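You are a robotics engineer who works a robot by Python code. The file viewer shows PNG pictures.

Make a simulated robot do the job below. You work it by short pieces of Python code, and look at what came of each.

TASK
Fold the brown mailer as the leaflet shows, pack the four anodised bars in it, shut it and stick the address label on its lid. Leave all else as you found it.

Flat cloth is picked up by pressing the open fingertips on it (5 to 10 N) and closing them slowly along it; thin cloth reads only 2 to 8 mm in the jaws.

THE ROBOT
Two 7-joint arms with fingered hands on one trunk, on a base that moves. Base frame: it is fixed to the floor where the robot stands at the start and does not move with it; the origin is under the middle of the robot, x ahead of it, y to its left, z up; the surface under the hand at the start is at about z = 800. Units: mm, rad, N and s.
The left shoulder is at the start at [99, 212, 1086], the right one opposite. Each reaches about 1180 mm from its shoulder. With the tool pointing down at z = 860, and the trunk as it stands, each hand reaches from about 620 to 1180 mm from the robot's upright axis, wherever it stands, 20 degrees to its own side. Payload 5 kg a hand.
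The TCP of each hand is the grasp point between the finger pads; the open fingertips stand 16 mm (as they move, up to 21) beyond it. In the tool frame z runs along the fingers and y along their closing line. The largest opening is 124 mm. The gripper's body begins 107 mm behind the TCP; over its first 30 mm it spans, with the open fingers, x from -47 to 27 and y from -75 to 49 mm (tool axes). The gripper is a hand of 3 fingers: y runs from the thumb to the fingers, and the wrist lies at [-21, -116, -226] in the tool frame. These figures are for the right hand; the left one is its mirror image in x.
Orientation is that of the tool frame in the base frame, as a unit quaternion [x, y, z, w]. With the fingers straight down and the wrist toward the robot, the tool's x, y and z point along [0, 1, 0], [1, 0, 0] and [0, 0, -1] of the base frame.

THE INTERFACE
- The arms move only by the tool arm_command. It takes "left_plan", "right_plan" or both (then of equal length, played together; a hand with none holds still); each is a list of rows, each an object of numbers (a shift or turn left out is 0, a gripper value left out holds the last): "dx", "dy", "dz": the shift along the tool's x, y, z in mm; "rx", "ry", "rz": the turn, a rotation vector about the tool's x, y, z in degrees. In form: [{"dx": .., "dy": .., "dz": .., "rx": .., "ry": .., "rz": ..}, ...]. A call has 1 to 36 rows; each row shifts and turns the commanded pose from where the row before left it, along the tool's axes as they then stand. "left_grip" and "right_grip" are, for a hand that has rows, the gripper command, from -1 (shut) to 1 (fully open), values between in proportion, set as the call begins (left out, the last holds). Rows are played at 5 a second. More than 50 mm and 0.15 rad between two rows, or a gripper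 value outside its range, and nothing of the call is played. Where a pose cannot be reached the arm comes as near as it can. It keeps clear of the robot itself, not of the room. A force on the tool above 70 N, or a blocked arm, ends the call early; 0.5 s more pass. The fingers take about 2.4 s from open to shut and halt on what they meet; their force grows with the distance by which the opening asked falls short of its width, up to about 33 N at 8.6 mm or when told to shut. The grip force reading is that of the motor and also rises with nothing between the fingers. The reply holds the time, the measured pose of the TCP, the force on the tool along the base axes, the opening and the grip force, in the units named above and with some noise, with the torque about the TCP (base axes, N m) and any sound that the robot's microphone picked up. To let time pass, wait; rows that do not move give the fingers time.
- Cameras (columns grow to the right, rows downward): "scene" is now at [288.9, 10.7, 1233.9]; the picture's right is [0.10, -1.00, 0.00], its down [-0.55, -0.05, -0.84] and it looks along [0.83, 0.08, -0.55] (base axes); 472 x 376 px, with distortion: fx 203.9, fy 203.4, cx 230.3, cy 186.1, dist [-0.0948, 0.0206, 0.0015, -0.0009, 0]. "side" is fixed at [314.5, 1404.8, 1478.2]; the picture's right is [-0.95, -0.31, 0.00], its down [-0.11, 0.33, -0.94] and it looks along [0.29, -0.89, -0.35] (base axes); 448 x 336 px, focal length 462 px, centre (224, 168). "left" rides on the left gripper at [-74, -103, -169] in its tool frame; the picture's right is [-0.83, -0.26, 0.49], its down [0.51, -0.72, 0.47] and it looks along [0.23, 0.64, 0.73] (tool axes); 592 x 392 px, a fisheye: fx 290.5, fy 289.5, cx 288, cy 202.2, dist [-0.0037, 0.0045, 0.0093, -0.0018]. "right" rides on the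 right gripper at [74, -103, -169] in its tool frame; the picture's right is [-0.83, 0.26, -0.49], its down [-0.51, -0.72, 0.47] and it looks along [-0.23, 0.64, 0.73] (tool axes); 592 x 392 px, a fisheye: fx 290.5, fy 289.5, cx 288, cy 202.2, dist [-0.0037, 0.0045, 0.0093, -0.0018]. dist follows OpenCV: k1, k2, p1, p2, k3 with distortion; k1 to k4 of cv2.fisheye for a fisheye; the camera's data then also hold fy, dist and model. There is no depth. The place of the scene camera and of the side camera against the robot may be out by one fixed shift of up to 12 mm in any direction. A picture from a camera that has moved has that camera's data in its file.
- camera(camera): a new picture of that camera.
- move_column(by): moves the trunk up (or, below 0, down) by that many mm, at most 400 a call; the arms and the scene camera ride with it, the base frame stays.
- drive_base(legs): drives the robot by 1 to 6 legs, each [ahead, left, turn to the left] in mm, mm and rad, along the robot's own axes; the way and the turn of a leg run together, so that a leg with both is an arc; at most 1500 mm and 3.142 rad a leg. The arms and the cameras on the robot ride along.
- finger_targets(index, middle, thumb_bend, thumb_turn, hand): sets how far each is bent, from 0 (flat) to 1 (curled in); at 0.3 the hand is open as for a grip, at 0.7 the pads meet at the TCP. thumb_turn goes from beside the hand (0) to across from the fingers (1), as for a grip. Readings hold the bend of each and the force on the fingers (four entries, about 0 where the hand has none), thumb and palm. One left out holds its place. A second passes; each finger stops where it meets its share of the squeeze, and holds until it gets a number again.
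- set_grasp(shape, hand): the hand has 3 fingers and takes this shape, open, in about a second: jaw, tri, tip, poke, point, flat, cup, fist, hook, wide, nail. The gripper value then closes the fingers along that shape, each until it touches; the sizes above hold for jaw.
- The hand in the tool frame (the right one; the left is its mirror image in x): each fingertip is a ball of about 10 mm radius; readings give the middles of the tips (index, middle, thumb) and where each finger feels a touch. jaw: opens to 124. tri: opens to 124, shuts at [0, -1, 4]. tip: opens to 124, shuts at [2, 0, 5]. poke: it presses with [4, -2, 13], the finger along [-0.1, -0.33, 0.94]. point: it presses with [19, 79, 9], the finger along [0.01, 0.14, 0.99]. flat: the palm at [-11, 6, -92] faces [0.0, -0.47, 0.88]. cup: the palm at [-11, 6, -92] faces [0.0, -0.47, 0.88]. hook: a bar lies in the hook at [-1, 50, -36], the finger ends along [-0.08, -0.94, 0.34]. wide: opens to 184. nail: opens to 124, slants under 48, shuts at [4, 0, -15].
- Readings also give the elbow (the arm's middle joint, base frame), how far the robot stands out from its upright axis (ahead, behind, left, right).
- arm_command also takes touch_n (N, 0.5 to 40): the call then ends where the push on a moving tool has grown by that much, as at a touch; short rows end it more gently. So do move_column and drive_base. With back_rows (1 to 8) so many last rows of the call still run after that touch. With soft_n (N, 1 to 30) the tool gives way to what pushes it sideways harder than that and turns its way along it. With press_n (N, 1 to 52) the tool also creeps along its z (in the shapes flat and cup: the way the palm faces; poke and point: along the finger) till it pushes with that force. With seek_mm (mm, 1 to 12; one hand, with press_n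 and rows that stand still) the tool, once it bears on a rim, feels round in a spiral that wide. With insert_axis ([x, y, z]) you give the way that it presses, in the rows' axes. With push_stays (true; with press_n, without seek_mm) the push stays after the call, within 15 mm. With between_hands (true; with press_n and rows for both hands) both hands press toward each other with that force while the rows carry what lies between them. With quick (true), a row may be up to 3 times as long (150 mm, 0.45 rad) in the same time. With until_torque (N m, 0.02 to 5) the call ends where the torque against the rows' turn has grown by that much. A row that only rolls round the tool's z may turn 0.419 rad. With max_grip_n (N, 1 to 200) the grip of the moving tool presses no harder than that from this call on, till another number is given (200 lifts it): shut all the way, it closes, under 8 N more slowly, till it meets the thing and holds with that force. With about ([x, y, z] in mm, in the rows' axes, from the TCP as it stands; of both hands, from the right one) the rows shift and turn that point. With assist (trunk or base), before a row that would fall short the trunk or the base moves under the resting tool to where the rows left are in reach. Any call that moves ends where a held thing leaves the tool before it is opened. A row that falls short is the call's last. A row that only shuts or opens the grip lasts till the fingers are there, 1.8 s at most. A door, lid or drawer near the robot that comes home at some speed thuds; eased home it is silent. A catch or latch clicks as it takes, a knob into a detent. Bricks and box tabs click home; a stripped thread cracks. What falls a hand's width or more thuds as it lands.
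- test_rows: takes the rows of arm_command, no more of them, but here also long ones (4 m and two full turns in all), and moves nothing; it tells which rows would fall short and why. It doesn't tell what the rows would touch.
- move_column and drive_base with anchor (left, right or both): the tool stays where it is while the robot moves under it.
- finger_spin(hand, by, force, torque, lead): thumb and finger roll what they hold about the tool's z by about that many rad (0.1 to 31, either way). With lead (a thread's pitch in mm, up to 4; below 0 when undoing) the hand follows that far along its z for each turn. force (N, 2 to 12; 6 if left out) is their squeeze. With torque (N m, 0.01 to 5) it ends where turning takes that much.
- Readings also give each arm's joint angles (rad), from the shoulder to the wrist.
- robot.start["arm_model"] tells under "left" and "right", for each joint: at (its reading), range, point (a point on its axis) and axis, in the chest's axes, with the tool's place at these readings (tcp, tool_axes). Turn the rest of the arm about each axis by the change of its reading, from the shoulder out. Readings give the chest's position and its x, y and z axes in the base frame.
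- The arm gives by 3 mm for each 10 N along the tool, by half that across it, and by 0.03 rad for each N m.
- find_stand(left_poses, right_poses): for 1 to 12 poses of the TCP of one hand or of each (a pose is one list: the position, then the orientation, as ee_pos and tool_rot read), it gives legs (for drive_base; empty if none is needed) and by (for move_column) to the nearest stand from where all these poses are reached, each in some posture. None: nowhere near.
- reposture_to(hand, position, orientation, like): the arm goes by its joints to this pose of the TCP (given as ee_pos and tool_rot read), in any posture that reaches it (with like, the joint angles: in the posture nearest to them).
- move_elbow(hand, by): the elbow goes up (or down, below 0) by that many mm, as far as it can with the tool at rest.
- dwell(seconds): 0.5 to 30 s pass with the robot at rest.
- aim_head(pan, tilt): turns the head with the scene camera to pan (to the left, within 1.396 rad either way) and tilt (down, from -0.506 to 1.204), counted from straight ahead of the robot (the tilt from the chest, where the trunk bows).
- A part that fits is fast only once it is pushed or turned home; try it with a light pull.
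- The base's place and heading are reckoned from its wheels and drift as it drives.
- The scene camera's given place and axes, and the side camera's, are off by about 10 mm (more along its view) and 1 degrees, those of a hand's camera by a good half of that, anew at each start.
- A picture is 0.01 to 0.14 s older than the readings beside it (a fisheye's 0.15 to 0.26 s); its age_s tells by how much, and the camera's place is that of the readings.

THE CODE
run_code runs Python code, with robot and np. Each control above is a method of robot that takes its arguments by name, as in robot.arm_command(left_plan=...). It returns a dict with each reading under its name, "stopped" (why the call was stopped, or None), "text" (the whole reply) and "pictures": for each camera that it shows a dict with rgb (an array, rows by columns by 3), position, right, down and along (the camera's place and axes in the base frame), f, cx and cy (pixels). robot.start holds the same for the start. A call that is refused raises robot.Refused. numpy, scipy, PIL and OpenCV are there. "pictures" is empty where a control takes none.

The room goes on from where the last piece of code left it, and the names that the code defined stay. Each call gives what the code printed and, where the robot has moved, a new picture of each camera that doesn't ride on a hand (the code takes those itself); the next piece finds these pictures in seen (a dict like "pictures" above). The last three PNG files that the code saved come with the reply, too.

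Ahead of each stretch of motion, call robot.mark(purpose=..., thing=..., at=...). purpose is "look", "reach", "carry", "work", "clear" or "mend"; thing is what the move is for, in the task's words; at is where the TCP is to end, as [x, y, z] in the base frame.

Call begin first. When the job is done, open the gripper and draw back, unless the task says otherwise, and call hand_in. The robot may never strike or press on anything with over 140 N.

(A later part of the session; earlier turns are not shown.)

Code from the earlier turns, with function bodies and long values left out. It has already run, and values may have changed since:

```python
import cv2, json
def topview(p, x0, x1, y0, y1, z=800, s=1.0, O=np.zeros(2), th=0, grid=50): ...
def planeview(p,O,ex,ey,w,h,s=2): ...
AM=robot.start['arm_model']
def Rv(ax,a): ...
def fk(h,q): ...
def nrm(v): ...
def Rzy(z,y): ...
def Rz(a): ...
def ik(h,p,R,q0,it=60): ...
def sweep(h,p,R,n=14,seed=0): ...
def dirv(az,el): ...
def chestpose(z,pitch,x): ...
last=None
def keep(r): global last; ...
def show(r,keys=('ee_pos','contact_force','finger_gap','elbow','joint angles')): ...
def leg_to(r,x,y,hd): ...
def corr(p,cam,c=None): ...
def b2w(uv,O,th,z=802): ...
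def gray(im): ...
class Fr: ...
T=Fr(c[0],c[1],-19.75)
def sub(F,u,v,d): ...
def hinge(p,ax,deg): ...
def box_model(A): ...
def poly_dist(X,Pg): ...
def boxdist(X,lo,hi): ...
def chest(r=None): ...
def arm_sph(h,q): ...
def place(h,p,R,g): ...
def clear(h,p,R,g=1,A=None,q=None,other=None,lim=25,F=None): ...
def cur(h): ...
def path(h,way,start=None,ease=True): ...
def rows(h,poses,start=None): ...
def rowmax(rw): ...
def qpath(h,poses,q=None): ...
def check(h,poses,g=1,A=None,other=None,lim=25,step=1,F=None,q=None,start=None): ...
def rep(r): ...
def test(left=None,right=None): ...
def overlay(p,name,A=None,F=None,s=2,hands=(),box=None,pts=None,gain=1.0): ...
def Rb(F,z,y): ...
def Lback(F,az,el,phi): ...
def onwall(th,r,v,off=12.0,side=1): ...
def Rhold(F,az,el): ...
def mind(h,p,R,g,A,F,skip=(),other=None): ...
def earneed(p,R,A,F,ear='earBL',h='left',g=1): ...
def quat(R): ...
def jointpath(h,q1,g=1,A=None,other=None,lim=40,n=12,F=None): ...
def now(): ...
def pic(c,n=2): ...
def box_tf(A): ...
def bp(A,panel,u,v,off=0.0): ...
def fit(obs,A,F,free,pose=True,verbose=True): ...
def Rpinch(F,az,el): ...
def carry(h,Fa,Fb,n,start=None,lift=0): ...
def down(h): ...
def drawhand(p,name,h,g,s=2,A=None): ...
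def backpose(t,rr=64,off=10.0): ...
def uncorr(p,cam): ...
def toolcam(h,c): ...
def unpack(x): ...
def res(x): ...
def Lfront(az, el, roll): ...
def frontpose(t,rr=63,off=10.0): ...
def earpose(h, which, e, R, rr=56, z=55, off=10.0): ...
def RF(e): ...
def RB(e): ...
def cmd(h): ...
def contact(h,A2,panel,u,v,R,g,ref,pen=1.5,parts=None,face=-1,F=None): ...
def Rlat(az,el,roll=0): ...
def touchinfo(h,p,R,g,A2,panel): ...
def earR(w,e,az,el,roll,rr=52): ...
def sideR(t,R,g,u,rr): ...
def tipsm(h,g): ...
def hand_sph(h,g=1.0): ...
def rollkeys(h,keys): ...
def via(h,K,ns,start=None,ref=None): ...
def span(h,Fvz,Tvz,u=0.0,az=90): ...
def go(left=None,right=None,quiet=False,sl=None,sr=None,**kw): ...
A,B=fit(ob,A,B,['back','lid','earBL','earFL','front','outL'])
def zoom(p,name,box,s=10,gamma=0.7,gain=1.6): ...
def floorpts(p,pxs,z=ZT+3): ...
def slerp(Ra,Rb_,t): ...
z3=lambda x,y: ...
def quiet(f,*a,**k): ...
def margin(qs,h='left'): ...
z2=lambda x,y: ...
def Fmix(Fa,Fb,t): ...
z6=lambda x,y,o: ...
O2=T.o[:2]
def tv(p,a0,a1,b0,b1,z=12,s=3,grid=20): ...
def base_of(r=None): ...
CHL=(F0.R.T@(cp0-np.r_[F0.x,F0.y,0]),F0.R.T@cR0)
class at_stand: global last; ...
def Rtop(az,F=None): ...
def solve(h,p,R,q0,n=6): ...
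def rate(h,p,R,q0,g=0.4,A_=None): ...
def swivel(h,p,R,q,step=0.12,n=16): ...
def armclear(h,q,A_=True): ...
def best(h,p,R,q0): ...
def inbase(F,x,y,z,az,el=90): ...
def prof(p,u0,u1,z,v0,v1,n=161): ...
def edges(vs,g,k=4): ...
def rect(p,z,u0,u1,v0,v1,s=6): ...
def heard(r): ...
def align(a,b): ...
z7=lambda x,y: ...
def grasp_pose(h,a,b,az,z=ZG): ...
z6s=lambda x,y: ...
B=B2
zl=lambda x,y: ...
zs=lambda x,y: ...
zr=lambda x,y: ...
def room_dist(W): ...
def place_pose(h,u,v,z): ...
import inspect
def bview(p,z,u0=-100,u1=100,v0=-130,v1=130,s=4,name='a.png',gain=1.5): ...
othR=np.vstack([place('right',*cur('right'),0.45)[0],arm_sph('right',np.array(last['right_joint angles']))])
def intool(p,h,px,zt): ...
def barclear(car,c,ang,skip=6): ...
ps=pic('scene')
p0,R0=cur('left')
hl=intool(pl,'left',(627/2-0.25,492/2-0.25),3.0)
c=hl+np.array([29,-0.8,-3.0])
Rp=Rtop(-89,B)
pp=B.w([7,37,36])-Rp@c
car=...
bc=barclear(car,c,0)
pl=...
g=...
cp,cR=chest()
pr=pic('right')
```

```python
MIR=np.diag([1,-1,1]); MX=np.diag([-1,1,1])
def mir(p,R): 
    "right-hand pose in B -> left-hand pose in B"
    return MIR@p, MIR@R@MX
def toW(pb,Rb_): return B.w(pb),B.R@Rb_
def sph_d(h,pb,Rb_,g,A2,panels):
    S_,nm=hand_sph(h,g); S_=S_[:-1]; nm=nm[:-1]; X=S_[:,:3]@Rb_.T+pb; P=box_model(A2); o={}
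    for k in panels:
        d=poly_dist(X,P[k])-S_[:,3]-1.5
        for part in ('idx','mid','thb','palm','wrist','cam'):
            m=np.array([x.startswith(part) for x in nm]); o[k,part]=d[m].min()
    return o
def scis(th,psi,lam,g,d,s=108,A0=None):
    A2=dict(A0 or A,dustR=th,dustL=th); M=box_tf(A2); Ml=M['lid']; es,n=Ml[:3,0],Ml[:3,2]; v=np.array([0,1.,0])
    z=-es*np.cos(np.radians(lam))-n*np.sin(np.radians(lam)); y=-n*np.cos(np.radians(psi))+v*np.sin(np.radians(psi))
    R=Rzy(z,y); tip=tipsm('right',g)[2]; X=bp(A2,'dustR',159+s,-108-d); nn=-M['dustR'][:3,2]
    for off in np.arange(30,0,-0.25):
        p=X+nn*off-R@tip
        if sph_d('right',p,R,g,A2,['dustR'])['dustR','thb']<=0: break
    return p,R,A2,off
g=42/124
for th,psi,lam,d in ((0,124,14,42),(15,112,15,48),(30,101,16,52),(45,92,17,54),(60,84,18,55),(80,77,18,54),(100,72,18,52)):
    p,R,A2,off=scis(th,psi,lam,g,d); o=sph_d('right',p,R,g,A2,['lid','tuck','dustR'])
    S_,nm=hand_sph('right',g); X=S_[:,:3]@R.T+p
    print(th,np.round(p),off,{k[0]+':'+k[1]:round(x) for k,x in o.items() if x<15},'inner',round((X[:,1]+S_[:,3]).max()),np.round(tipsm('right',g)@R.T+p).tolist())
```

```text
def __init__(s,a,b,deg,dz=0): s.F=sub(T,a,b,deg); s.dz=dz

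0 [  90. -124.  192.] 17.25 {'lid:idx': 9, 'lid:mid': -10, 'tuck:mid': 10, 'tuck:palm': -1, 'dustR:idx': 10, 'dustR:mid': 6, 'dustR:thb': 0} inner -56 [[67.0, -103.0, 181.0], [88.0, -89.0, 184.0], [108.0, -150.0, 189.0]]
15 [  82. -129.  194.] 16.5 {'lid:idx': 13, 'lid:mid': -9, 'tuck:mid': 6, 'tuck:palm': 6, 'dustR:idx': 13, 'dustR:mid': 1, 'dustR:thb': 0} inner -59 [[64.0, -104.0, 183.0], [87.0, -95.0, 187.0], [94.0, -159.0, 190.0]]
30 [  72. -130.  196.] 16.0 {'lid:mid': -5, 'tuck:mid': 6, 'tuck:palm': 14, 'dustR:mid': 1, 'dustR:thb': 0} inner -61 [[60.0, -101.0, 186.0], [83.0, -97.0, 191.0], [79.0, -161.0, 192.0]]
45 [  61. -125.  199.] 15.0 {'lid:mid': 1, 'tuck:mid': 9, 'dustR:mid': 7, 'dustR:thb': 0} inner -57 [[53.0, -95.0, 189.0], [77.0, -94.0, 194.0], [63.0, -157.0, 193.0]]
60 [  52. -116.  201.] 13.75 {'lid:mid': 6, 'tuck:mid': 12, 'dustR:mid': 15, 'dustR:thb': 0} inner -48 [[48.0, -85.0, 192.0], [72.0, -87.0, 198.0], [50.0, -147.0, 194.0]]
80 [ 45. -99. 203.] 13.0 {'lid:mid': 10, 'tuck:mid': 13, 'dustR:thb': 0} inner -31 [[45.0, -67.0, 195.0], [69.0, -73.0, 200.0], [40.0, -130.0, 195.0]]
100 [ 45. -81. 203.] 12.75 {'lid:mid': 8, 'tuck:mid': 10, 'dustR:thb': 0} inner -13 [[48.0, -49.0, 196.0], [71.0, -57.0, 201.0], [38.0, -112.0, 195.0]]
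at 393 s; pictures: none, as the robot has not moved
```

```python
def sph_d(h,pb,Rb_,g,A2,panels):
    S_,nm=hand_sph(h,g); S_=S_[:-1]; nm=nm[:-1]; X=S_[:,:3]@Rb_.T+pb; P=box_model(A2); o={}
    for k in panels:
        d=poly_dist(X,P[k])-S_[:,3]
        for part in ('idx','mid','thb','palm','wrist','cam'):
            m=np.array([x.startswith(part) for x in nm]); o[k,part]=d[m].min()
    return o
def tuckpose(lid,tau,pitch,yaw,v,s=56,A0=None):
    "pinch on the tuck flap; yaw>0 turns the hand in the pinch plane so that it comes from the right"
    A2=dict(A0 or A,lid=lid,tuck=tau); X=bp(A2,'tuck',307+s,v)
    z=dirv(0,-pitch); y=dirv(0,90-pitch); R=Rzy(z,y); R=Rv(y,np.radians(yaw))@R
    return X-R@np.array([0,0,5.]),R,A2
qRn=np.array(last['right_joint angles']); qLn=np.array(last['left_joint angles'])
def st(h,pb,Rb_,q0):
    q,e,m=solve(h,*toW(pb,Rb_),q0,n=10); Lr=np.array(AM[h]['range']); mg=np.minimum(q-Lr[:,0],Lr[:,1]-q)
    return q,(f'FAR{e:.0f}' if e>1.5 else f'j{mg.argmin()+1}:{mg.min():.2f}')
def survey():
    for h,q0,sg in (('right',qRn,1),('left',qLn,-1)):
        for yaw in (0,20,35):
            o=[];q=q0
            for lid,tau,pitch in ((-3,0,72),(-10,42,55),(-25,98,45)):
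                p,R,_=tuckpose(lid,tau,pitch,sg*yaw,0); q,t=st(h,p,R,q); o.append(t)
            print(h,'tuck yaw',yaw,o,np.round(q,2), np.round(R[:,2],2))
        o=[];q=q0
        for th,psi,lam,d in ((0,130,14,45),(45,92,17,54),(97,68,20,52)):
            p,R,_,_=scis(th,psi,lam,42/124,d)
            if h=='left': p,R=mir(p,R)
            q,t=st(h,p,R,q); o.append(t)
        print(h,'scissor',o,np.round(q,2))
survey()
print(T.l(base_of().o),base_of().deg-T.deg,B.l(base_of().o))
```

```text
right tuck yaw 0 ['j6:0.00', 'j6:0.00', 'j6:0.00'] [ 2.28 -0.25 -2.14  2.2   0.49 -2.01  2.46] [ 0.71  0.   -0.71]
right tuck yaw 20 ['j6:0.17', 'j4:0.15', 'j4:0.21'] [ 1.16  0.24 -1.45  2.31 -0.56 -1.53  1.39] [ 0.66  0.34 -0.66]
right tuck yaw 35 ['j4:0.16', 'j4:0.11', 'j4:0.19'] [ 0.84  0.3  -1.16  2.32 -0.51 -1.04  1.29] [ 0.58  0.57 -0.58]
right scissor ['j6:0.40', 'j4:0.29', 'j4:0.17'] [ 1.22  0.36 -1.04  2.34  0.73 -1.5   0.14]
left tuck yaw 0 ['FAR55', 'FAR108', 'FAR72'] [ 0.49  1.16 -0.87  2.51 -0.98 -1.26  1.69] [ 0.71  0.   -0.71]
left tuck yaw 20 ['FAR41', 'FAR68', 'FAR41'] [ 0.56  1.55 -0.9   2.51 -0.99 -0.87  2.36] [ 0.66 -0.34 -0.66]
left tuck yaw 35 ['FAR20', 'FAR33', 'FAR7'] [ 0.87  1.62 -1.21  2.51 -1.09 -0.76  2.64] [ 0.58 -0.57 -0.58]
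left scissor ['j4:0.44', 'j4:0.24', 'j4:0.05'] [ 1.82  1.72 -1.62  2.46  1.53 -0.66 -0.49]
[-308.20407169 -286.40976542    0.        ] -17.320369344964263 [-442.89951008 -177.04222423    0.        ]
at 393 s; pictures: none, as the robot has not moved
```

```python
def Rlid(deg): return Rv([0,1,0],-np.radians(deg))   # turns the upright lid forward
Z0=dirv(105,-50); RS0=Rzy(Z0,dirv(22,5))
def straddle(lid,kap,g,sf=90,vf=84,th=97,tau=62,A0=None,R0=None):
    "right hand: index tip on the lid's back at (sf,-vf)"
    A2=dict(A0 or A,lid=lid,dustR=th,dustL=th,tuck=tau); R=Rlid(kap)@(RS0 if R0 is None else R0); n=box_tf(A2)['lid'][:3,2]
    X=bp(A2,'lid',159+sf,-vf); tip=tipsm('right',g)[0]
    for off in np.arange(35,0,-0.25):
        p=X-n*off-R@tip; o=sph_d('right',p,R,g,A2,['lid'])
        if min(o['lid','idx'],o['lid','mid'])<=0: break
    return p,R,A2
g=46/124
for lid,kap in ((-3,0),(20,12),(40,24),(57,35)):
    p,R,A2=straddle(lid,kap,g); o=sph_d('right',p,R,g,A2,['lid','tuck','dustR','stripR'])
    Mi=np.linalg.inv(box_tf(A2)['lid']); tp=tipsm('right',g)@R.T+p
    print(lid,np.round(p),{k[0]+':'+k[1]:round(x) for k,x in o.items() if x<15},np.round(tp@Mi[:3,:3].T+Mi[:3,3]-[159,0,1.5]).tolist())
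def labpose(F,x,y,z,az,pitch):
    zz=dirv(az,-pitch); return F.w([x,y,z]),F.R@Rzy(zz,[0,0,-1])
def survey2():
    out=[]
    for h,q0 in (('right',qRn),('left',qLn)):
        q=q0;o=[]
        for th,psi,lam,d in ((0,130,14,45),(97,68,20,52)):
            p,R=SC[th]
            if h=='left': p,R=mir(p,R)
            q,t=st(h,p,R,q); o.append(t)
        qs=q; o2=[]
        for lid,tau,pitch in ((-3,0,72),(-10,42,55),(-25,98,45)):
            p,R,_=tuckpose(lid,tau,pitch,25 if h=='right' else -25,0); q,t=st(h,p,R,q); o2.append(t)
        o3=[]; q=qs
        for p,R in STR:
            if h=='left': p,R=mir(p,R)
            q,t=st(h,p,R,q); o3.append(t)
        print('  ',h,'scis',o,'tuck',o2,'strad',o3,np.round(q,2))
        if h=='right':
            R=Rv(dirv(0,45),np.radians(30))@Rzy(dirv(0,-45),dirv(0,45)); print('     tuck-in',st(h,np.array([-40,-50,150.]),R,q)[1])
SC={th:scis(th,psi,lam,42/124,d)[:2] for th,psi,lam,d in ((0,130,14,45),(97,68,20,52))}
STR=[straddle(l,k,g)[:2] for l,k in ((-3,0),(57,35))]
for u,v in ((-600,-120),(-650,-60),(-700,-60)):
    a,b,_=T.l(B.w([u,v,0])); print(u,v,round(a),round(b))
    with at_stand(a,b,-11.2,200): print(np.round(chest()[0])); survey2()
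print(CHL, np.round(base_of().l(chest()[0])))
```

```text
-3 [  75. -107.  169.] {'lid:idx': 0, 'lid:mid': 10, 'dustR:mid': 11, 'dustR:thb': 1} [[90.0, -84.0, -11.0], [75.0, -101.0, -21.0], [74.0, -115.0, 45.0]]
20 [  40. -107.  164.] {'lid:idx': 0, 'lid:mid': 7, 'dustR:mid': 8, 'dustR:thb': 1} [[90.0, -84.0, -11.0], [74.0, -101.0, -18.0], [85.0, -115.0, 48.0]]
40 [  12. -107.  148.] {'lid:idx': 0, 'lid:mid': 4, 'dustR:mid': 6, 'dustR:thb': 1} [[90.0, -84.0, -11.0], [73.0, -101.0, -16.0], [93.0, -115.0, 48.0]]
57 [  -6. -107.  127.] {'lid:idx': 0, 'lid:mid': 2, 'dustR:mid': 4, 'dustR:thb': 1, 'stripR:thb': 8} [[90.0, -84.0, -11.0], [73.0, -101.0, -14.0], [100.0, -115.0, 47.0]]
-600 -120 -451 -200
[ 207.  273. 1491.]
   right scis ['j6:0.53', 'j4:0.60'] tuck ['j2:0.46', 'j2:0.49', 'j2:0.45'] strad ['j4:0.82', 'j4:0.68'] [ 0.47  0.59 -0.68  1.84  1.15 -0.18 -0.33]
     tuck-in j2:0.42
   left scis ['j6:0.81', 'j4:0.58'] tuck ['j4:0.43', 'j4:0.40', 'j4:0.54'] strad ['j5:0.46', 'j5:0.20'] [ 0.37  0.93 -0.52  1.74  2.66 -0.36 -1.62]
-650 -60 -489 -131
[ 195.  350. 1491.]
   right scis ['j6:0.48', 'j4:0.70'] tuck ['j2:0.55', 'j2:0.57', 'j2:0.52'] strad ['j2:0.91', 'j4:0.78'] [ 0.46  0.54 -0.5   1.74  1.58 -0.35 -0.78]
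     tuck-in j2:0.49
   left scis ['j6:0.79', 'j4:0.69'] tuck ['j4:0.55', 'j4:0.52', 'j4:0.65'] strad ['j5:0.59', 'j5:0.49'] [ 0.51  0.81 -0.6   1.69  2.38 -0.31 -1.37]
-700 -60 -538 -122
[ 152.  376. 1491.]
   right scis ['j6:0.46', 'j4:0.84'] tuck ['j2:0.55', 'j2:0.56', 'j2:0.51'] strad ['j2:0.86', 'j2:0.87'] [ 0.54  0.47 -0.46  1.62  1.6  -0.43 -0.82]
     tuck-in j2:0.48
   left scis ['j6:0.72', 'j3:0.70'] tuck ['j4:0.68', 'j4:0.63', 'j4:0.76'] strad ['j5:0.51', 'j5:0.42'] [ 0.65  0.79 -0.69  1.58  2.45 -0.33 -1.39]
(array([  41.85005586,    2.59476866, 1290.9       ]), array([[ 0.92061912,  0.00216729,  0.390609  ],
       [-0.00191986,  1.0000193 , -0.00102843],
       [-0.3906    ,  0.0002    ,  0.9206    ]])) [ 45.  -1. 489.]
at 393 s; pictures: none, as the robot has not moved
```

```python
def labsurvey():
    best_=None
    for q0 in ([0.8,0.5,-0.8,1.2,-2.2,-1.0,0.0],[0.8,0.5,-0.8,1.2,2.2,1.0,0.0],[0.8,0.5,-0.8,1.2,0,0.8,2.5],[0.8,0.5,-0.8,1.2,0,-0.8,-2.5],[0.8,0.8,-1.2,1.2,2.4,-0.5,-2.5],[0.8,0.8,-1.2,1.2,-1,-0.5,-1.5]):
        cp,cR=chest(); p,R=labpose(T,502,-460,75,-28,12)
        q,e=ik('left',cR.T@(p-cp),cR.T@R,np.array(q0,float),200); Lr=np.array(AM['left']['range']); m=np.minimum(q-Lr[:,0],Lr[:,1]-q).min()
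        if e<1.5:
            p2,R2=labpose(B,-47,-5,112,-26,28); q2,e2,m2=solve('left',p2,R2,q,n=12)
            print('     label',np.round(q,2),round(m,2),clear('left',p,R,0.3,None,q,None,40),'-> lid',np.round(q2,2),round(e2),round(m2,2))
for u,v in ((-600,-120),(-620,-60),(-660,-90)):
    a,b,_=T.l(B.w([u,v,0])); print(u,v,round(a),round(b))
    with at_stand(a,b,-11.2,0): survey2(); labsurvey()
```

```text
-600 -120 -451 -200
   right scis ['j6:0.33', 'j4:0.44'] tuck ['j4:0.40', 'j4:0.31', 'j4:0.36'] strad ['j4:0.57', 'j4:0.31'] [ 0.54  0.62 -0.53  2.2   0.7  -0.56  0.29]
     tuck-in j4:0.18
   left scis ['j6:0.59', 'j4:0.42'] tuck ['j4:0.28', 'j4:0.18', 'j4:0.24'] strad ['j4:0.67', 'j5:0.14'] [ 0.49  1.28 -0.55  2.09  2.72 -0.14 -1.34]
     label [ 1.25  0.08 -0.8   1.16 -2.8   1.09  0.44] 0.06 ['bench:idx:19', 'disp:idx_tip:3', 'label:thb_tip:13'] -> lid [ 0.75  0.72 -0.67  2.42 -2.51  1.69  0.59] 0 0.09
     label [ 1.06 -0.36 -0.02  1.16 -0.18 -1.13  3.  ] 0.0 ['bench:idx:19', 'disp:idx_tip:3', 'label:thb_tip:13'] -> lid [ 0.4  -0.4   0.04  2.42 -0.19 -2.01  2.46] 0 0.0
     label [ 1.26  0.09 -0.81  1.16  0.35 -1.09 -2.7 ] 0.3 ['bench:idx:19', 'disp:idx_tip:3', 'label:thb_tip:13'] -> lid [ 0.76  0.72 -0.68  2.42  0.63 -1.68 -2.54] 0 0.09
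     label [ 2.13 -0.02 -2.57  1.16  1.14 -0.35 -1.62] 0.0 ['bench:idx:19', 'disp:idx_tip:3', 'label:thb_tip:13'] -> lid [ 2.41  0.64 -2.57  2.42  0.64 -0.8  -1.45] 0 0.0
     label [ 1.54  0.23 -1.37  1.16  0.66 -0.92 -2.35] 0.63 ['bench:idx:19', 'disp:idx_tip:3', 'label:thb_tip:13'] -> lid [ 1.4   0.98 -1.42  2.42  0.76 -1.35 -2.14] 0 0.09
-620 -60 -459 -137
   right scis ['j6:0.30', 'j4:0.46'] tuck ['j4:0.39', 'j4:0.29', 'j4:0.35'] strad ['j4:0.62', 'j4:0.36'] [ 0.53  0.72 -0.46  2.16  0.93 -0.49  0.15]
     tuck-in j4:0.18
   left scis ['j6:0.62', 'j4:0.45'] tuck ['j4:0.33', 'j4:0.23', 'j4:0.29'] strad ['j4:0.67', 'j4:0.41'] [ 1.58  1.28 -1.78  2.11  1.62  0.24 -0.1 ]
     label [ 1.34 -0.02 -0.87  0.97 -2.79  1.02  0.48] 0.07 ['bench:idx:19', 'disp:idx_tip:3', 'label:thb_tip:13'] -> lid [ 0.87  0.6  -0.81  2.35 -2.56  1.74  0.66] 0 0.16
     label [ 1.32 -0.04 -0.81  0.97  0.31 -1.03 -2.69] 0.31 ['bench:idx:19', 'disp:idx_tip:3', 'label:thb_tip:13'] -> lid [ 0.82  0.56 -0.74  2.35  0.55 -1.77 -2.54] 0 0.16
     label [ 2.07 -0.13 -2.56  0.97  1.42 -0.36 -1.87] 0.0 ['bench:idx:19', 'disp:idx_tip:3', 'label:thb_tip:13'] -> lid [ 2.45  0.4  -2.57  2.35  0.67 -0.74 -1.25] 0 0.0
     label [ 1.55  0.08 -1.35  0.97  0.65 -0.9  -2.39] 0.48 ['bench:idx:19', 'disp:idx_tip:3', 'label:thb_tip:13'] -> lid [ 1.4   0.81 -1.39  2.35  0.75 -1.44 -2.1 ] 0 0.16
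-660 -90 -504 -159
   right scis ['j6:0.30', 'j4:0.58'] tuck ['j4:0.52', 'j4:0.41', 'j4:0.47'] strad ['j4:0.73', 'j4:0.44'] [ 0.64  0.64 -0.52  2.07  0.9  -0.53  0.15]
     tuck-in j4:0.27
   left scis ['j6:0.56', 'j4:0.57'] tuck ['j4:0.43', 'j4:0.32', 'j4:0.38'] strad ['j5:0.71', 'j5:0.51'] [ 0.82  1.19 -0.83  1.99  2.35 -0.13 -0.94]
     label [ 1.39 -0.05 -0.8   0.81 -2.76  0.95  0.37] 0.1 ['bench:idx:19', 'disp:idx_tip:3', 'label:thb_tip:13'] -> lid [ 0.86  0.61 -0.71  2.28 -2.52  1.7   0.55] 0 0.24
     label [ 1.26 -0.4   0.13  0.81  2.86  0.97 -0.13] 0.0 ['bench:idx:19', 'disp:idx_tip:3', 'label:thb_tip:13'] -> lid [ 0.5  -0.4  -0.03  2.27  2.86  1.97 -0.61] 10 0.0
     label [ 1.26 -0.4   0.13  0.81 -0.27 -0.97  3.  ] 0.0 ['bench:idx:19', 'disp:idx_tip:3', 'label:thb_tip:13'] -> lid [ 0.5  -0.34 -0.03  2.28 -0.16 -1.98  2.59] 0 0.02
     label [ 1.39 -0.05 -0.8   0.81  0.38 -0.95 -2.77] 0.23 ['bench:idx:19', 'disp:idx_tip:3', 'label:thb_tip:13'] -> lid [ 0.86  0.62 -0.71  2.28  0.63 -1.7  -2.58] 0 0.24
     label [ 1.95 -0.04 -2.32  0.81  1.46 -0.45 -2.2 ] 0.25 ['bench:idx:19', 'disp:idx_tip:3', 'label:thb_tip:13'] -> lid [ 2.41  0.54 -2.52  2.28  0.77 -0.72 -1.51] 0 0.05
     label [ 1.6   0.06 -1.39  0.81  0.78 -0.81 -2.5 ] 0.46 ['bench:idx:19', 'disp:idx_tip:3', 'label:thb_tip:13'] -> lid [ 1.49  0.87 -1.44  2.28  0.82 -1.32 -2.17] 0 0.24
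at 393 s; pictures: none, as the robot has not moved
```

```python
gI=60/124
for psi in (126,132,138):
    p,R,A2,off=scis(0,psi,14,38/124,46)
    for dn in (0,3):
        pI=p+box_tf(A)['lid'][:3,2]*dn
        o=sph_d('right',pI,R,gI,A,['lid','tuck','dustR']); print(psi,dn,np.round(pI),{k[0]+':'+k[1]:round(x) for k,x in o.items() if x<15})
pI,RI,_,_=scis(0,132,14,38/124,46)
es=box_tf(A)['lid'][:3,0]
pH=pI+es*70+[-12,-25,0]
HR=toW(pH,RI); HL=toW(*mir(pH,RI))
p0,R0=cur('left')
outL=[(p0,R0)]*3+path('left',[(4,p0+[0,0,100],None),(4,B.w([25,110,225]),slerp(R0,HL[1],0.4)),(5,HL[0],HL[1])])
outR=[cur('right')]*7+path('right',[(9,HR[0],HR[1])])
othL=[np.vstack([place('left',p,R,gI)[0]]) for p,R in outL]
check('left',outL,gI,A,None,lim=16); check('right',outR,gI,A,othL,lim=25)
```

```text
126 0 [  88. -130.  192.] {'lid:mid': -1, 'tuck:palm': 5, 'dustR:mid': 11, 'dustR:thb': 4}
126 3 [  85. -130.  193.] {'lid:mid': 2, 'tuck:palm': 8, 'dustR:mid': 13, 'dustR:thb': 1}
132 0 [  85. -132.  192.] {'lid:mid': 6, 'tuck:palm': 10, 'dustR:mid': 13, 'dustR:thb': 5}
132 3 [  82. -132.  192.] {'lid:mid': 9, 'tuck:palm': 12, 'dustR:thb': 2}
138 0 [  82. -134.  192.] {'lid:mid': 13, 'tuck:palm': 14, 'dustR:thb': 5}
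138 3 [  79. -134.  192.] {'dustR:thb': 3}
left 16 rows, max (np.float64(35.9), np.float64(0.119))
   0 ['bench:thb_tip:7', 'floor:thb_tip:4', 'stripL:thb:15', 'inL:thb:15']  
   1 ['bench:thb_tip:7', 'floor:thb_tip:4', 'stripL:thb:15', 'inL:thb:15']  
   2 ['bench:thb_tip:7', 'floor:thb_tip:4', 'stripL:thb:15', 'inL:thb:15']  
   3 ['floor:thb_tip:15', 'stripL:thb:16', 'inL:thb:16']  
   q end [ 1.95  1.47 -1.51  2.06  2.14 -1.52 -1.63] elbow [ 35. 322. 482.]
right 16 rows, max (np.float64(17.6), np.float64(0.094))
   14 ['tuck:mid_tip:23']  
   15 ['lid:mid_tip:25', 'tuck:mid_tip:21']  
   q end [ 1.49  0.39 -0.97  1.98  1.68 -1.69 -0.92] elbow [  37. -776.  287.]
at 393 s; pictures: none, as the robot has not moved
```

```python
robot.mark(purpose='clear',thing='red bar',at=outL[6][0].tolist())
r=go(left=outL[:7],left_grip=50/92-1,quiet=True); print(r['stopped'])
if not r['stopped']:
    robot.mark(purpose='reach',thing='dust flaps of the mailer',at=HL[0].tolist())
    r=go(left=outL[7:],right=outR[7:],sl=outL[6],left_grip=60/92-1,right_grip=60/62-1)
ps=pic('scene'); overlay(ps,'s.png',A,s=4,box=(30,180,250,376),gain=1.3)
tg=B.w([-660,-90,0]); leg=leg_to(last,tg[0],tg[1],np.radians(B.deg)); print(leg)
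```

```text
None
t 398.4 stopped: None
  left tcp(B) [ 78.6 155.7 264. ] tips [[48, 132, 255], [65, 115, 258], [106, 187, 265]] F [-0.5 -0.9  0.1] ff [0.0, 0.1, 0.0, 0.1, 0.0, 0.0] gap 58.2 q [1.86, 1.47, -1.43, 2.06, 2.13, -1.52, -1.63]
  right tcp(B) [  77.7 -155.4  260.9] tips [[47, -132, 251], [65, -116, 254], [105, -187, 262]] F [ 0.2 -0.3  0.6] ff [0.0, 0.1, 0.1, 0.0, 0.0, 0.1] gap 58.4 q [1.48, 0.38, -0.97, 1.98, 1.67, -1.68, -0.93]
  > left joints allow a turn about the tool's z of: [1.92, -1.92]
  > right joints allow a turn about the tool's z of: [3.316, -2.443]
[-221.558864712029, 75.31988137313911, 0.10722165504500936]
at 398 s; pictures: scene, side, s.png
```

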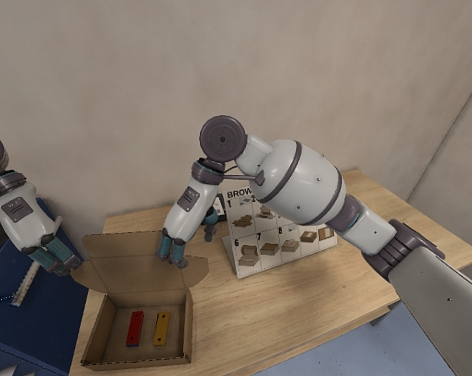

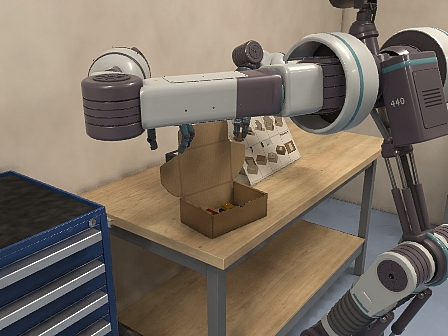

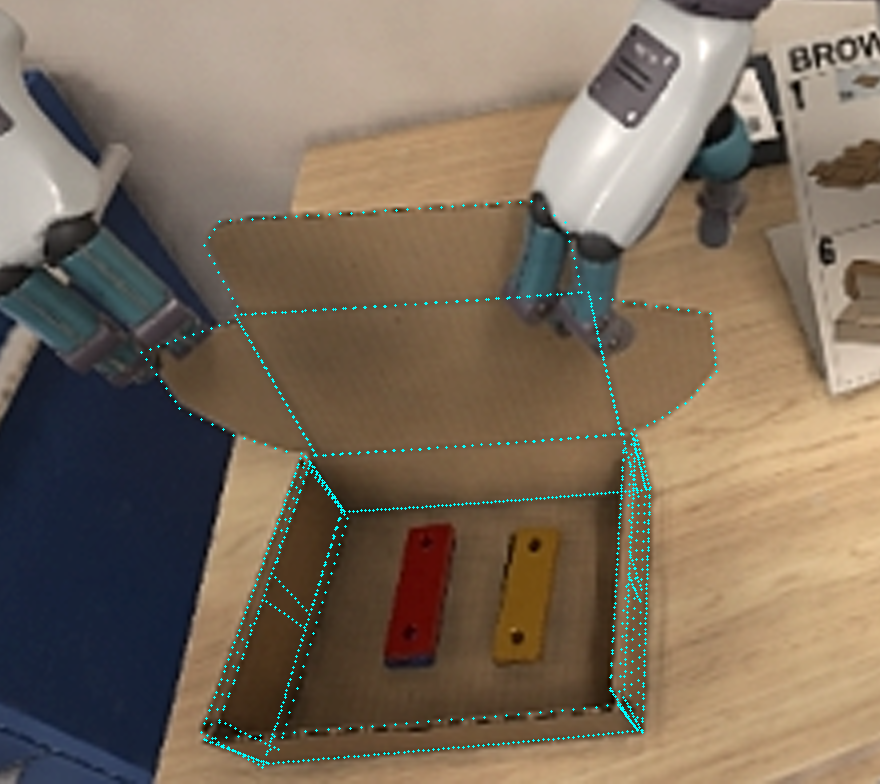

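```python
PRE={c:pic(c) for c in ('scene','left','right')}
robot.mark(purpose='reach',thing='dust flaps of the mailer',at=HL[0].tolist())
r=keep(robot.drive_base(legs=[leg],anchor='both')); rep(r); print(r['robot x, y, heading'],B.l(base_of().o),base_of().deg-B.deg, r['chest position'])
POST={c:pic(c) for c in ('scene','left','right')}
overlay(POST['scene'],'s.png',A,s=5,box=(90,170,290,340),gain=1.3)
overlay(POST['right'],'r.png',A,s=2,gain=1.2); overlay(POST['left'],'l.png',A,s=2,gain=1.2)
```

```text
t 403.7 stopped: None
  left tcp(B) [ 83.  155.4 263.7] tips [[52, 131, 254], [69, 115, 257], [110, 187, 265]] F [-0.4  0.  -0.7] ff [0.0, 0.0, 0.0, 0.0, 0.0, 0.0] gap 58.2 q [1.89, 0.82, -1.43, 1.43, 2.06, -1.61, -1.7]
  right tcp(B) [  82.3 -156.   261.9] tips [[52, -133, 252], [69, -117, 255], [110, -187, 263]] F [0.2 0.4 0.1] ff [0.0, 0.1, 0.1, 0.0, 0.0, 0.1] gap 58.4 q [1.57, 0.46, -0.9, 1.44, 1.68, -1.8, -1.38]
[135.8, 343.3, -0.534] [-655.59034089  -94.05487285    0.        ] 0.33107477849167566 [172.0, 321.3, 1295.6]
at 404 s; pictures: scene, side, s.png, r.png, l.png
```

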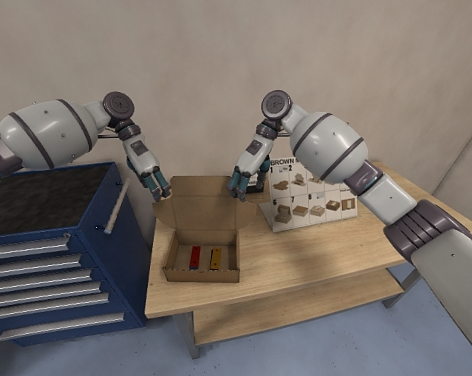

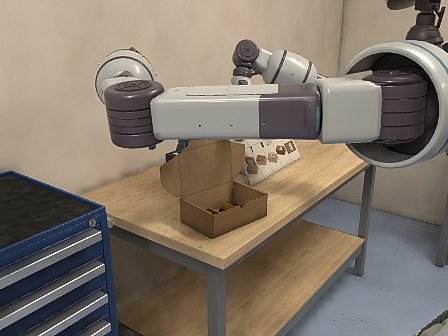

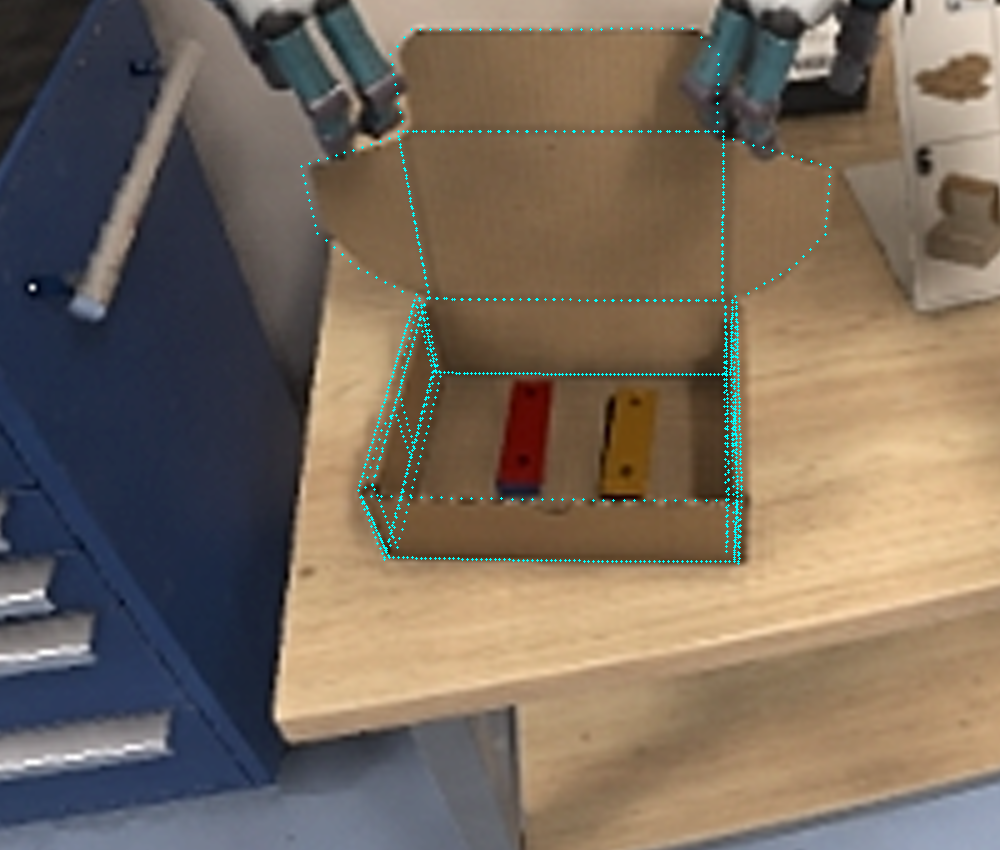

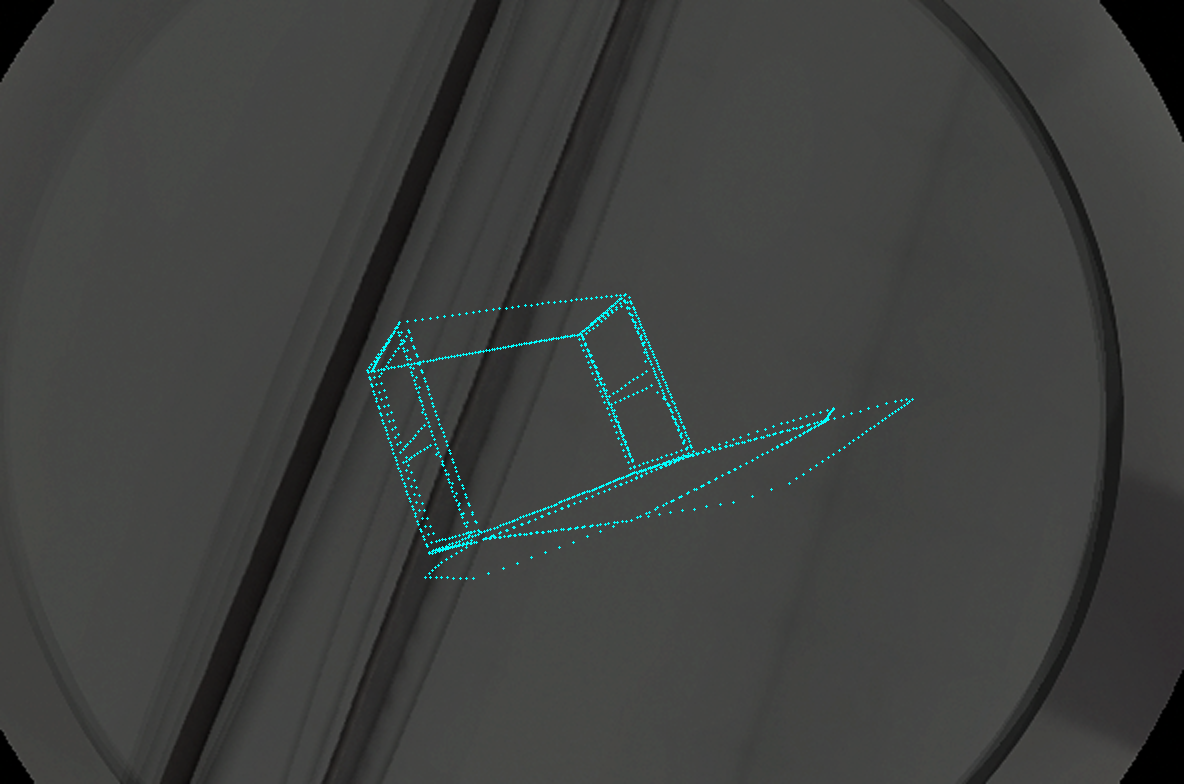

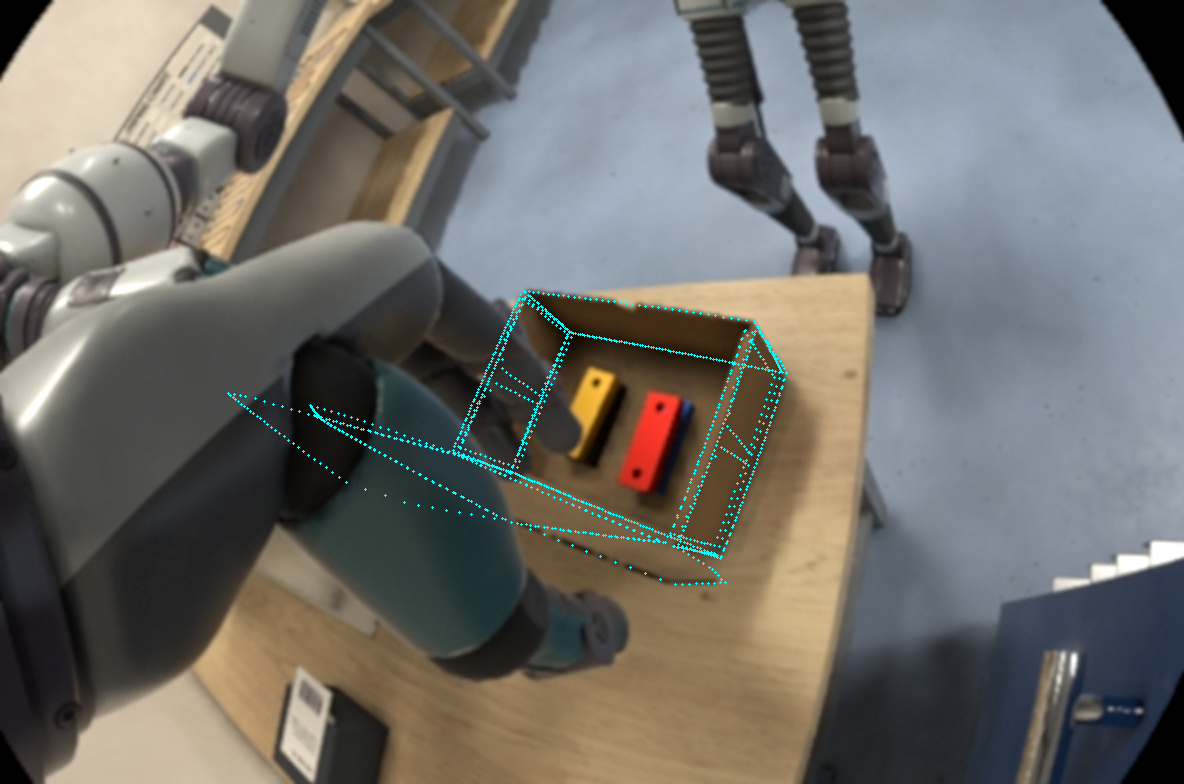

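```python
def hole(p,X0,z=27):
    im=planeview(p,B.w([X0[0]+12,X0[1]+12,z]),-B.R[:,1],-B.R[:,0],24,24,8).astype(float)
    ch=cv2.GaussianBlur(im[...,0],(0,0),14)-cv2.GaussianBlur(im[...,0],(0,0),45)
    sub_=ch[36:-36,36:-36]; y,x=np.unravel_index(sub_.argmin(),sub_.shape)
    return np.array([X0[0]+12-(y+36)/8,X0[1]+12-(x+36)/8])
H0=[(35,36),(-22,36),(32,-35),(-26,-32)]
for nm_,p in (('preL',PRE['left']),('postL',POST['left']),('preS',PRE['scene']),('postS',POST['scene'])):
    print(nm_,[np.round(hole(p,h),1).tolist() for h in H0])
bview(PRE['left'],27,name='a.png',gain=1.3,s=3); bview(POST['left'],27,name='b.png',gain=1.3,s=3); bview(POST['scene'],27,name='c.png',gain=1.3,s=3)
```

```text
preL [[40.4, 38.4], [-17.1, 36.5], [30.8, -37.5], [-24.2, -35.2]]
postL [[39.1, 34.5], [-18.5, 32.2], [33.0, -37.9], [-26.1, -39.4]]
preS [[39.6, 36.4], [-17.6, 34.6], [32.0, -41.6], [-26.0, -38.1]]
postS [[40.1, 32.9], [-17.4, 30.6], [29.5, -27.6], [-18.5, -25.0]]
at 404 s; pictures: a.png, b.png, c.png
```

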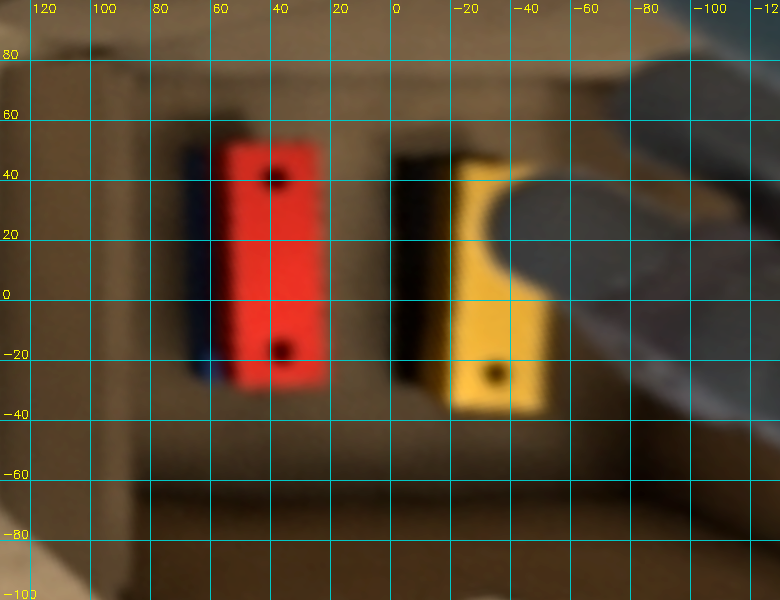

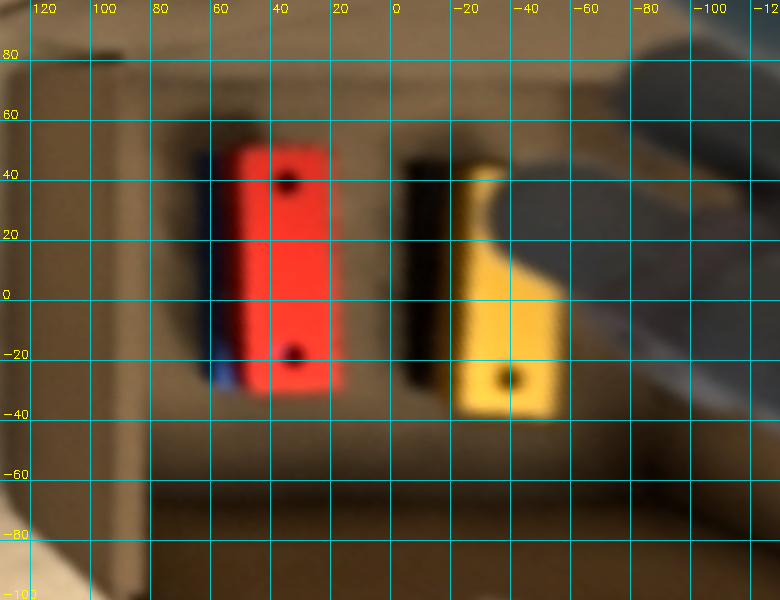

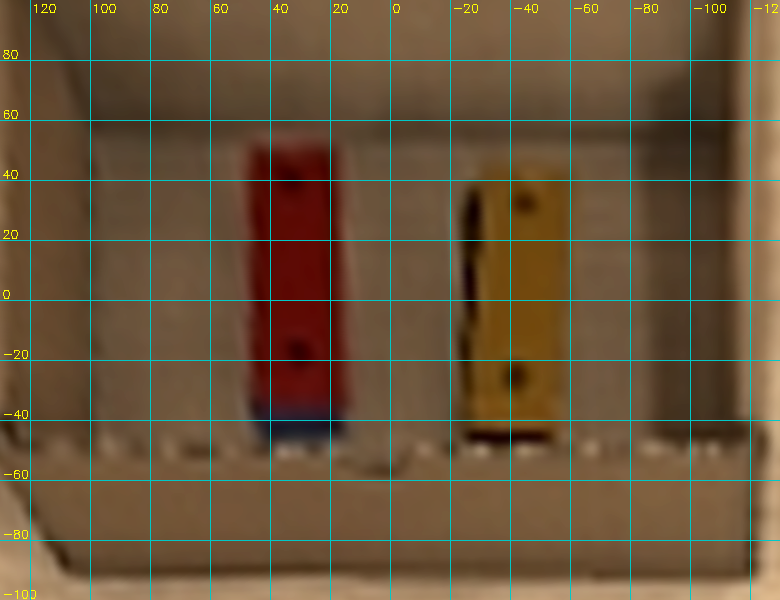

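```python
T_old,B_old=T,B
sh=B.R@np.array([-1.0,-4.0,0]); B=Fr(B.x+sh[0],B.y+sh[1],B.deg); T=Fr(T.x+sh[0],T.y+sh[1],T.deg); print(O2,th); O2=np.array(O2,float)+sh[:len(O2)]
gF=38/124
KS=[]
for th_,lam,d,want in ((0,16,46,1),(12,16,49,0),(25,17,52,0),(40,18,54,0),(55,19,55,1),(70,20,54,3),(85,20,53,5),(98,20,52,6)):
    bst=None
    for psi in np.arange(50,140,1.5):
        p,R,A2,off=scis(th_,psi,lam,gF,d) if abs(psi-(132-th_*0.75))<16 else (None,)*4
        if p is None: continue
        o=sph_d('right',p,R,gF,A2,['lid','tuck','dustR']); e=abs(o['lid','mid']-want)
        if bst is None or e<bst[0]: bst=(e,psi,p,R,o,A2)
    e,psi,p,R,o,A2=bst; S_,nm=hand_sph('right',gF); X=S_[:,:3]@R.T+p
    print(th_,psi,np.round(p),{k[0]+':'+k[1]:round(x) for k,x in o.items() if x<12},'inner',round((X[:,1]+S_[:,3]).max()))
    KS.append((p,R,A2))
```

```text
[662.45692802 328.21469337] 100
0 135.5 [  84. -133.  191.] {'lid:mid': 2, 'dustR:mid': 3, 'dustR:thb': 0} inner -70
12 122.0 [  79. -134.  193.] {'lid:mid': 0, 'dustR:mid': 2, 'dustR:thb': 0} inner -66
25 108.5 [  72. -133.  195.] {'lid:mid': -1, 'dustR:mid': 2, 'dustR:thb': 0} inner -64
40 93.5 [  64. -129.  198.] {'lid:mid': 0, 'tuck:mid': 10, 'dustR:mid': 3, 'dustR:thb': 0} inner -62
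55 78.5 [  57. -121.  201.] {'lid:mid': 0, 'tuck:mid': 5, 'dustR:mid': 5, 'dustR:thb': 0} inner -54
70 69.5 [  52. -109.  203.] {'lid:mid': 2, 'tuck:mid': 4, 'dustR:thb': 0} inner -42
85 66.5 [ 49. -96. 204.] {'lid:mid': 5, 'tuck:mid': 6, 'dustR:thb': 0} inner -30
98 66.5 [ 47. -85. 204.] {'lid:mid': 6, 'tuck:mid': 7, 'dustR:thb': 0} inner -18
at 404 s; pictures: none, as the robot has not moved
```

```python
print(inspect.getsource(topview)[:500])
pI,RI,_,_=scis(0,132,16,gF,46)
def both(K): return [toW(*mir(p,R)) for p,R in K],[toW(p,R) for p,R in K]
KL,KR=both([(pI+es*42+[0,-3,0],RI),(pI,RI)])
inL=path('left',[(3,*KL[0]),(3,*KL[1])]); inR=path('right',[(3,*KR[0]),(3,*KR[1])])
check('left',inL,58/124,A,None,lim=8); check('right',inR,58/124,A,None,lim=8)
robot.mark(purpose='reach',thing='dust flaps of the mailer',at=KR[1][0].tolist())
r=go(left=inL,right=inR)
ps=pic('scene'); overlay(ps,'s.png',A,s=5,box=(90,140,290,300),gain=1.3)
pl=pic('left'); overlay(pl,'l.png',A,s=2,gain=1.2); pr=pic('right'); overlay(pr,'r.png',A,s=2,gain=1.2)
```

```text
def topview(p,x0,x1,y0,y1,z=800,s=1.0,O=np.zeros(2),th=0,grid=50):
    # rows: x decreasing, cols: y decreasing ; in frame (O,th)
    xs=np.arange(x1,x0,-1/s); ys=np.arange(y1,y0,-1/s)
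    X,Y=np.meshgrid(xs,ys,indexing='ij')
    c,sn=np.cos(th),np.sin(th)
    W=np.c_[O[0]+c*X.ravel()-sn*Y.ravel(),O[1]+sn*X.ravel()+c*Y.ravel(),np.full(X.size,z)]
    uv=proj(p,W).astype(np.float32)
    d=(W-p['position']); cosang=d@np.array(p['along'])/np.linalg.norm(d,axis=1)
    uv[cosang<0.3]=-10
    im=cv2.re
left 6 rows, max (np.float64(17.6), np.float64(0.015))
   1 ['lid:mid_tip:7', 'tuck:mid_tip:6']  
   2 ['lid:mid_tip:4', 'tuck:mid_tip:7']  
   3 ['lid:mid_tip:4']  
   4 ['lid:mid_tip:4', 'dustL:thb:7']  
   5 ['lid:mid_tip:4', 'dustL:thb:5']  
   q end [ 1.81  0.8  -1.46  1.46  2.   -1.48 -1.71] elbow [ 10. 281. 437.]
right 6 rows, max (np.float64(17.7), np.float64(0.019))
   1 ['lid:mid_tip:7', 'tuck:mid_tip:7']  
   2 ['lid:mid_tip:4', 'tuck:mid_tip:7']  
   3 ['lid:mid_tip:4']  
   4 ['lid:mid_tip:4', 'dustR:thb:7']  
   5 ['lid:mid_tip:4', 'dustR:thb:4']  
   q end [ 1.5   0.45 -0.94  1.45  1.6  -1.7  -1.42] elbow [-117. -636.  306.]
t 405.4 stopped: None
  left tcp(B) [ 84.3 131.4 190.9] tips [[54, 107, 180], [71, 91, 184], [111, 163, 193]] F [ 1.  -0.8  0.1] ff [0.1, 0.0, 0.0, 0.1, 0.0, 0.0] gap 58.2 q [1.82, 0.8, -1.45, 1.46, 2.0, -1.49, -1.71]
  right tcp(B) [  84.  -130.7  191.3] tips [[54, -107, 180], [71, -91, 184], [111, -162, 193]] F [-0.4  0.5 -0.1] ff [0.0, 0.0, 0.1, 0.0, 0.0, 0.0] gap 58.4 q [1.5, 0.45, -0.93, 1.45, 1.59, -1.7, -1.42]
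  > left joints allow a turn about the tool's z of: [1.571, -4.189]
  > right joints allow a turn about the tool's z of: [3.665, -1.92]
at 405 s; pictures: scene, side, s.png, l.png, r.png
```

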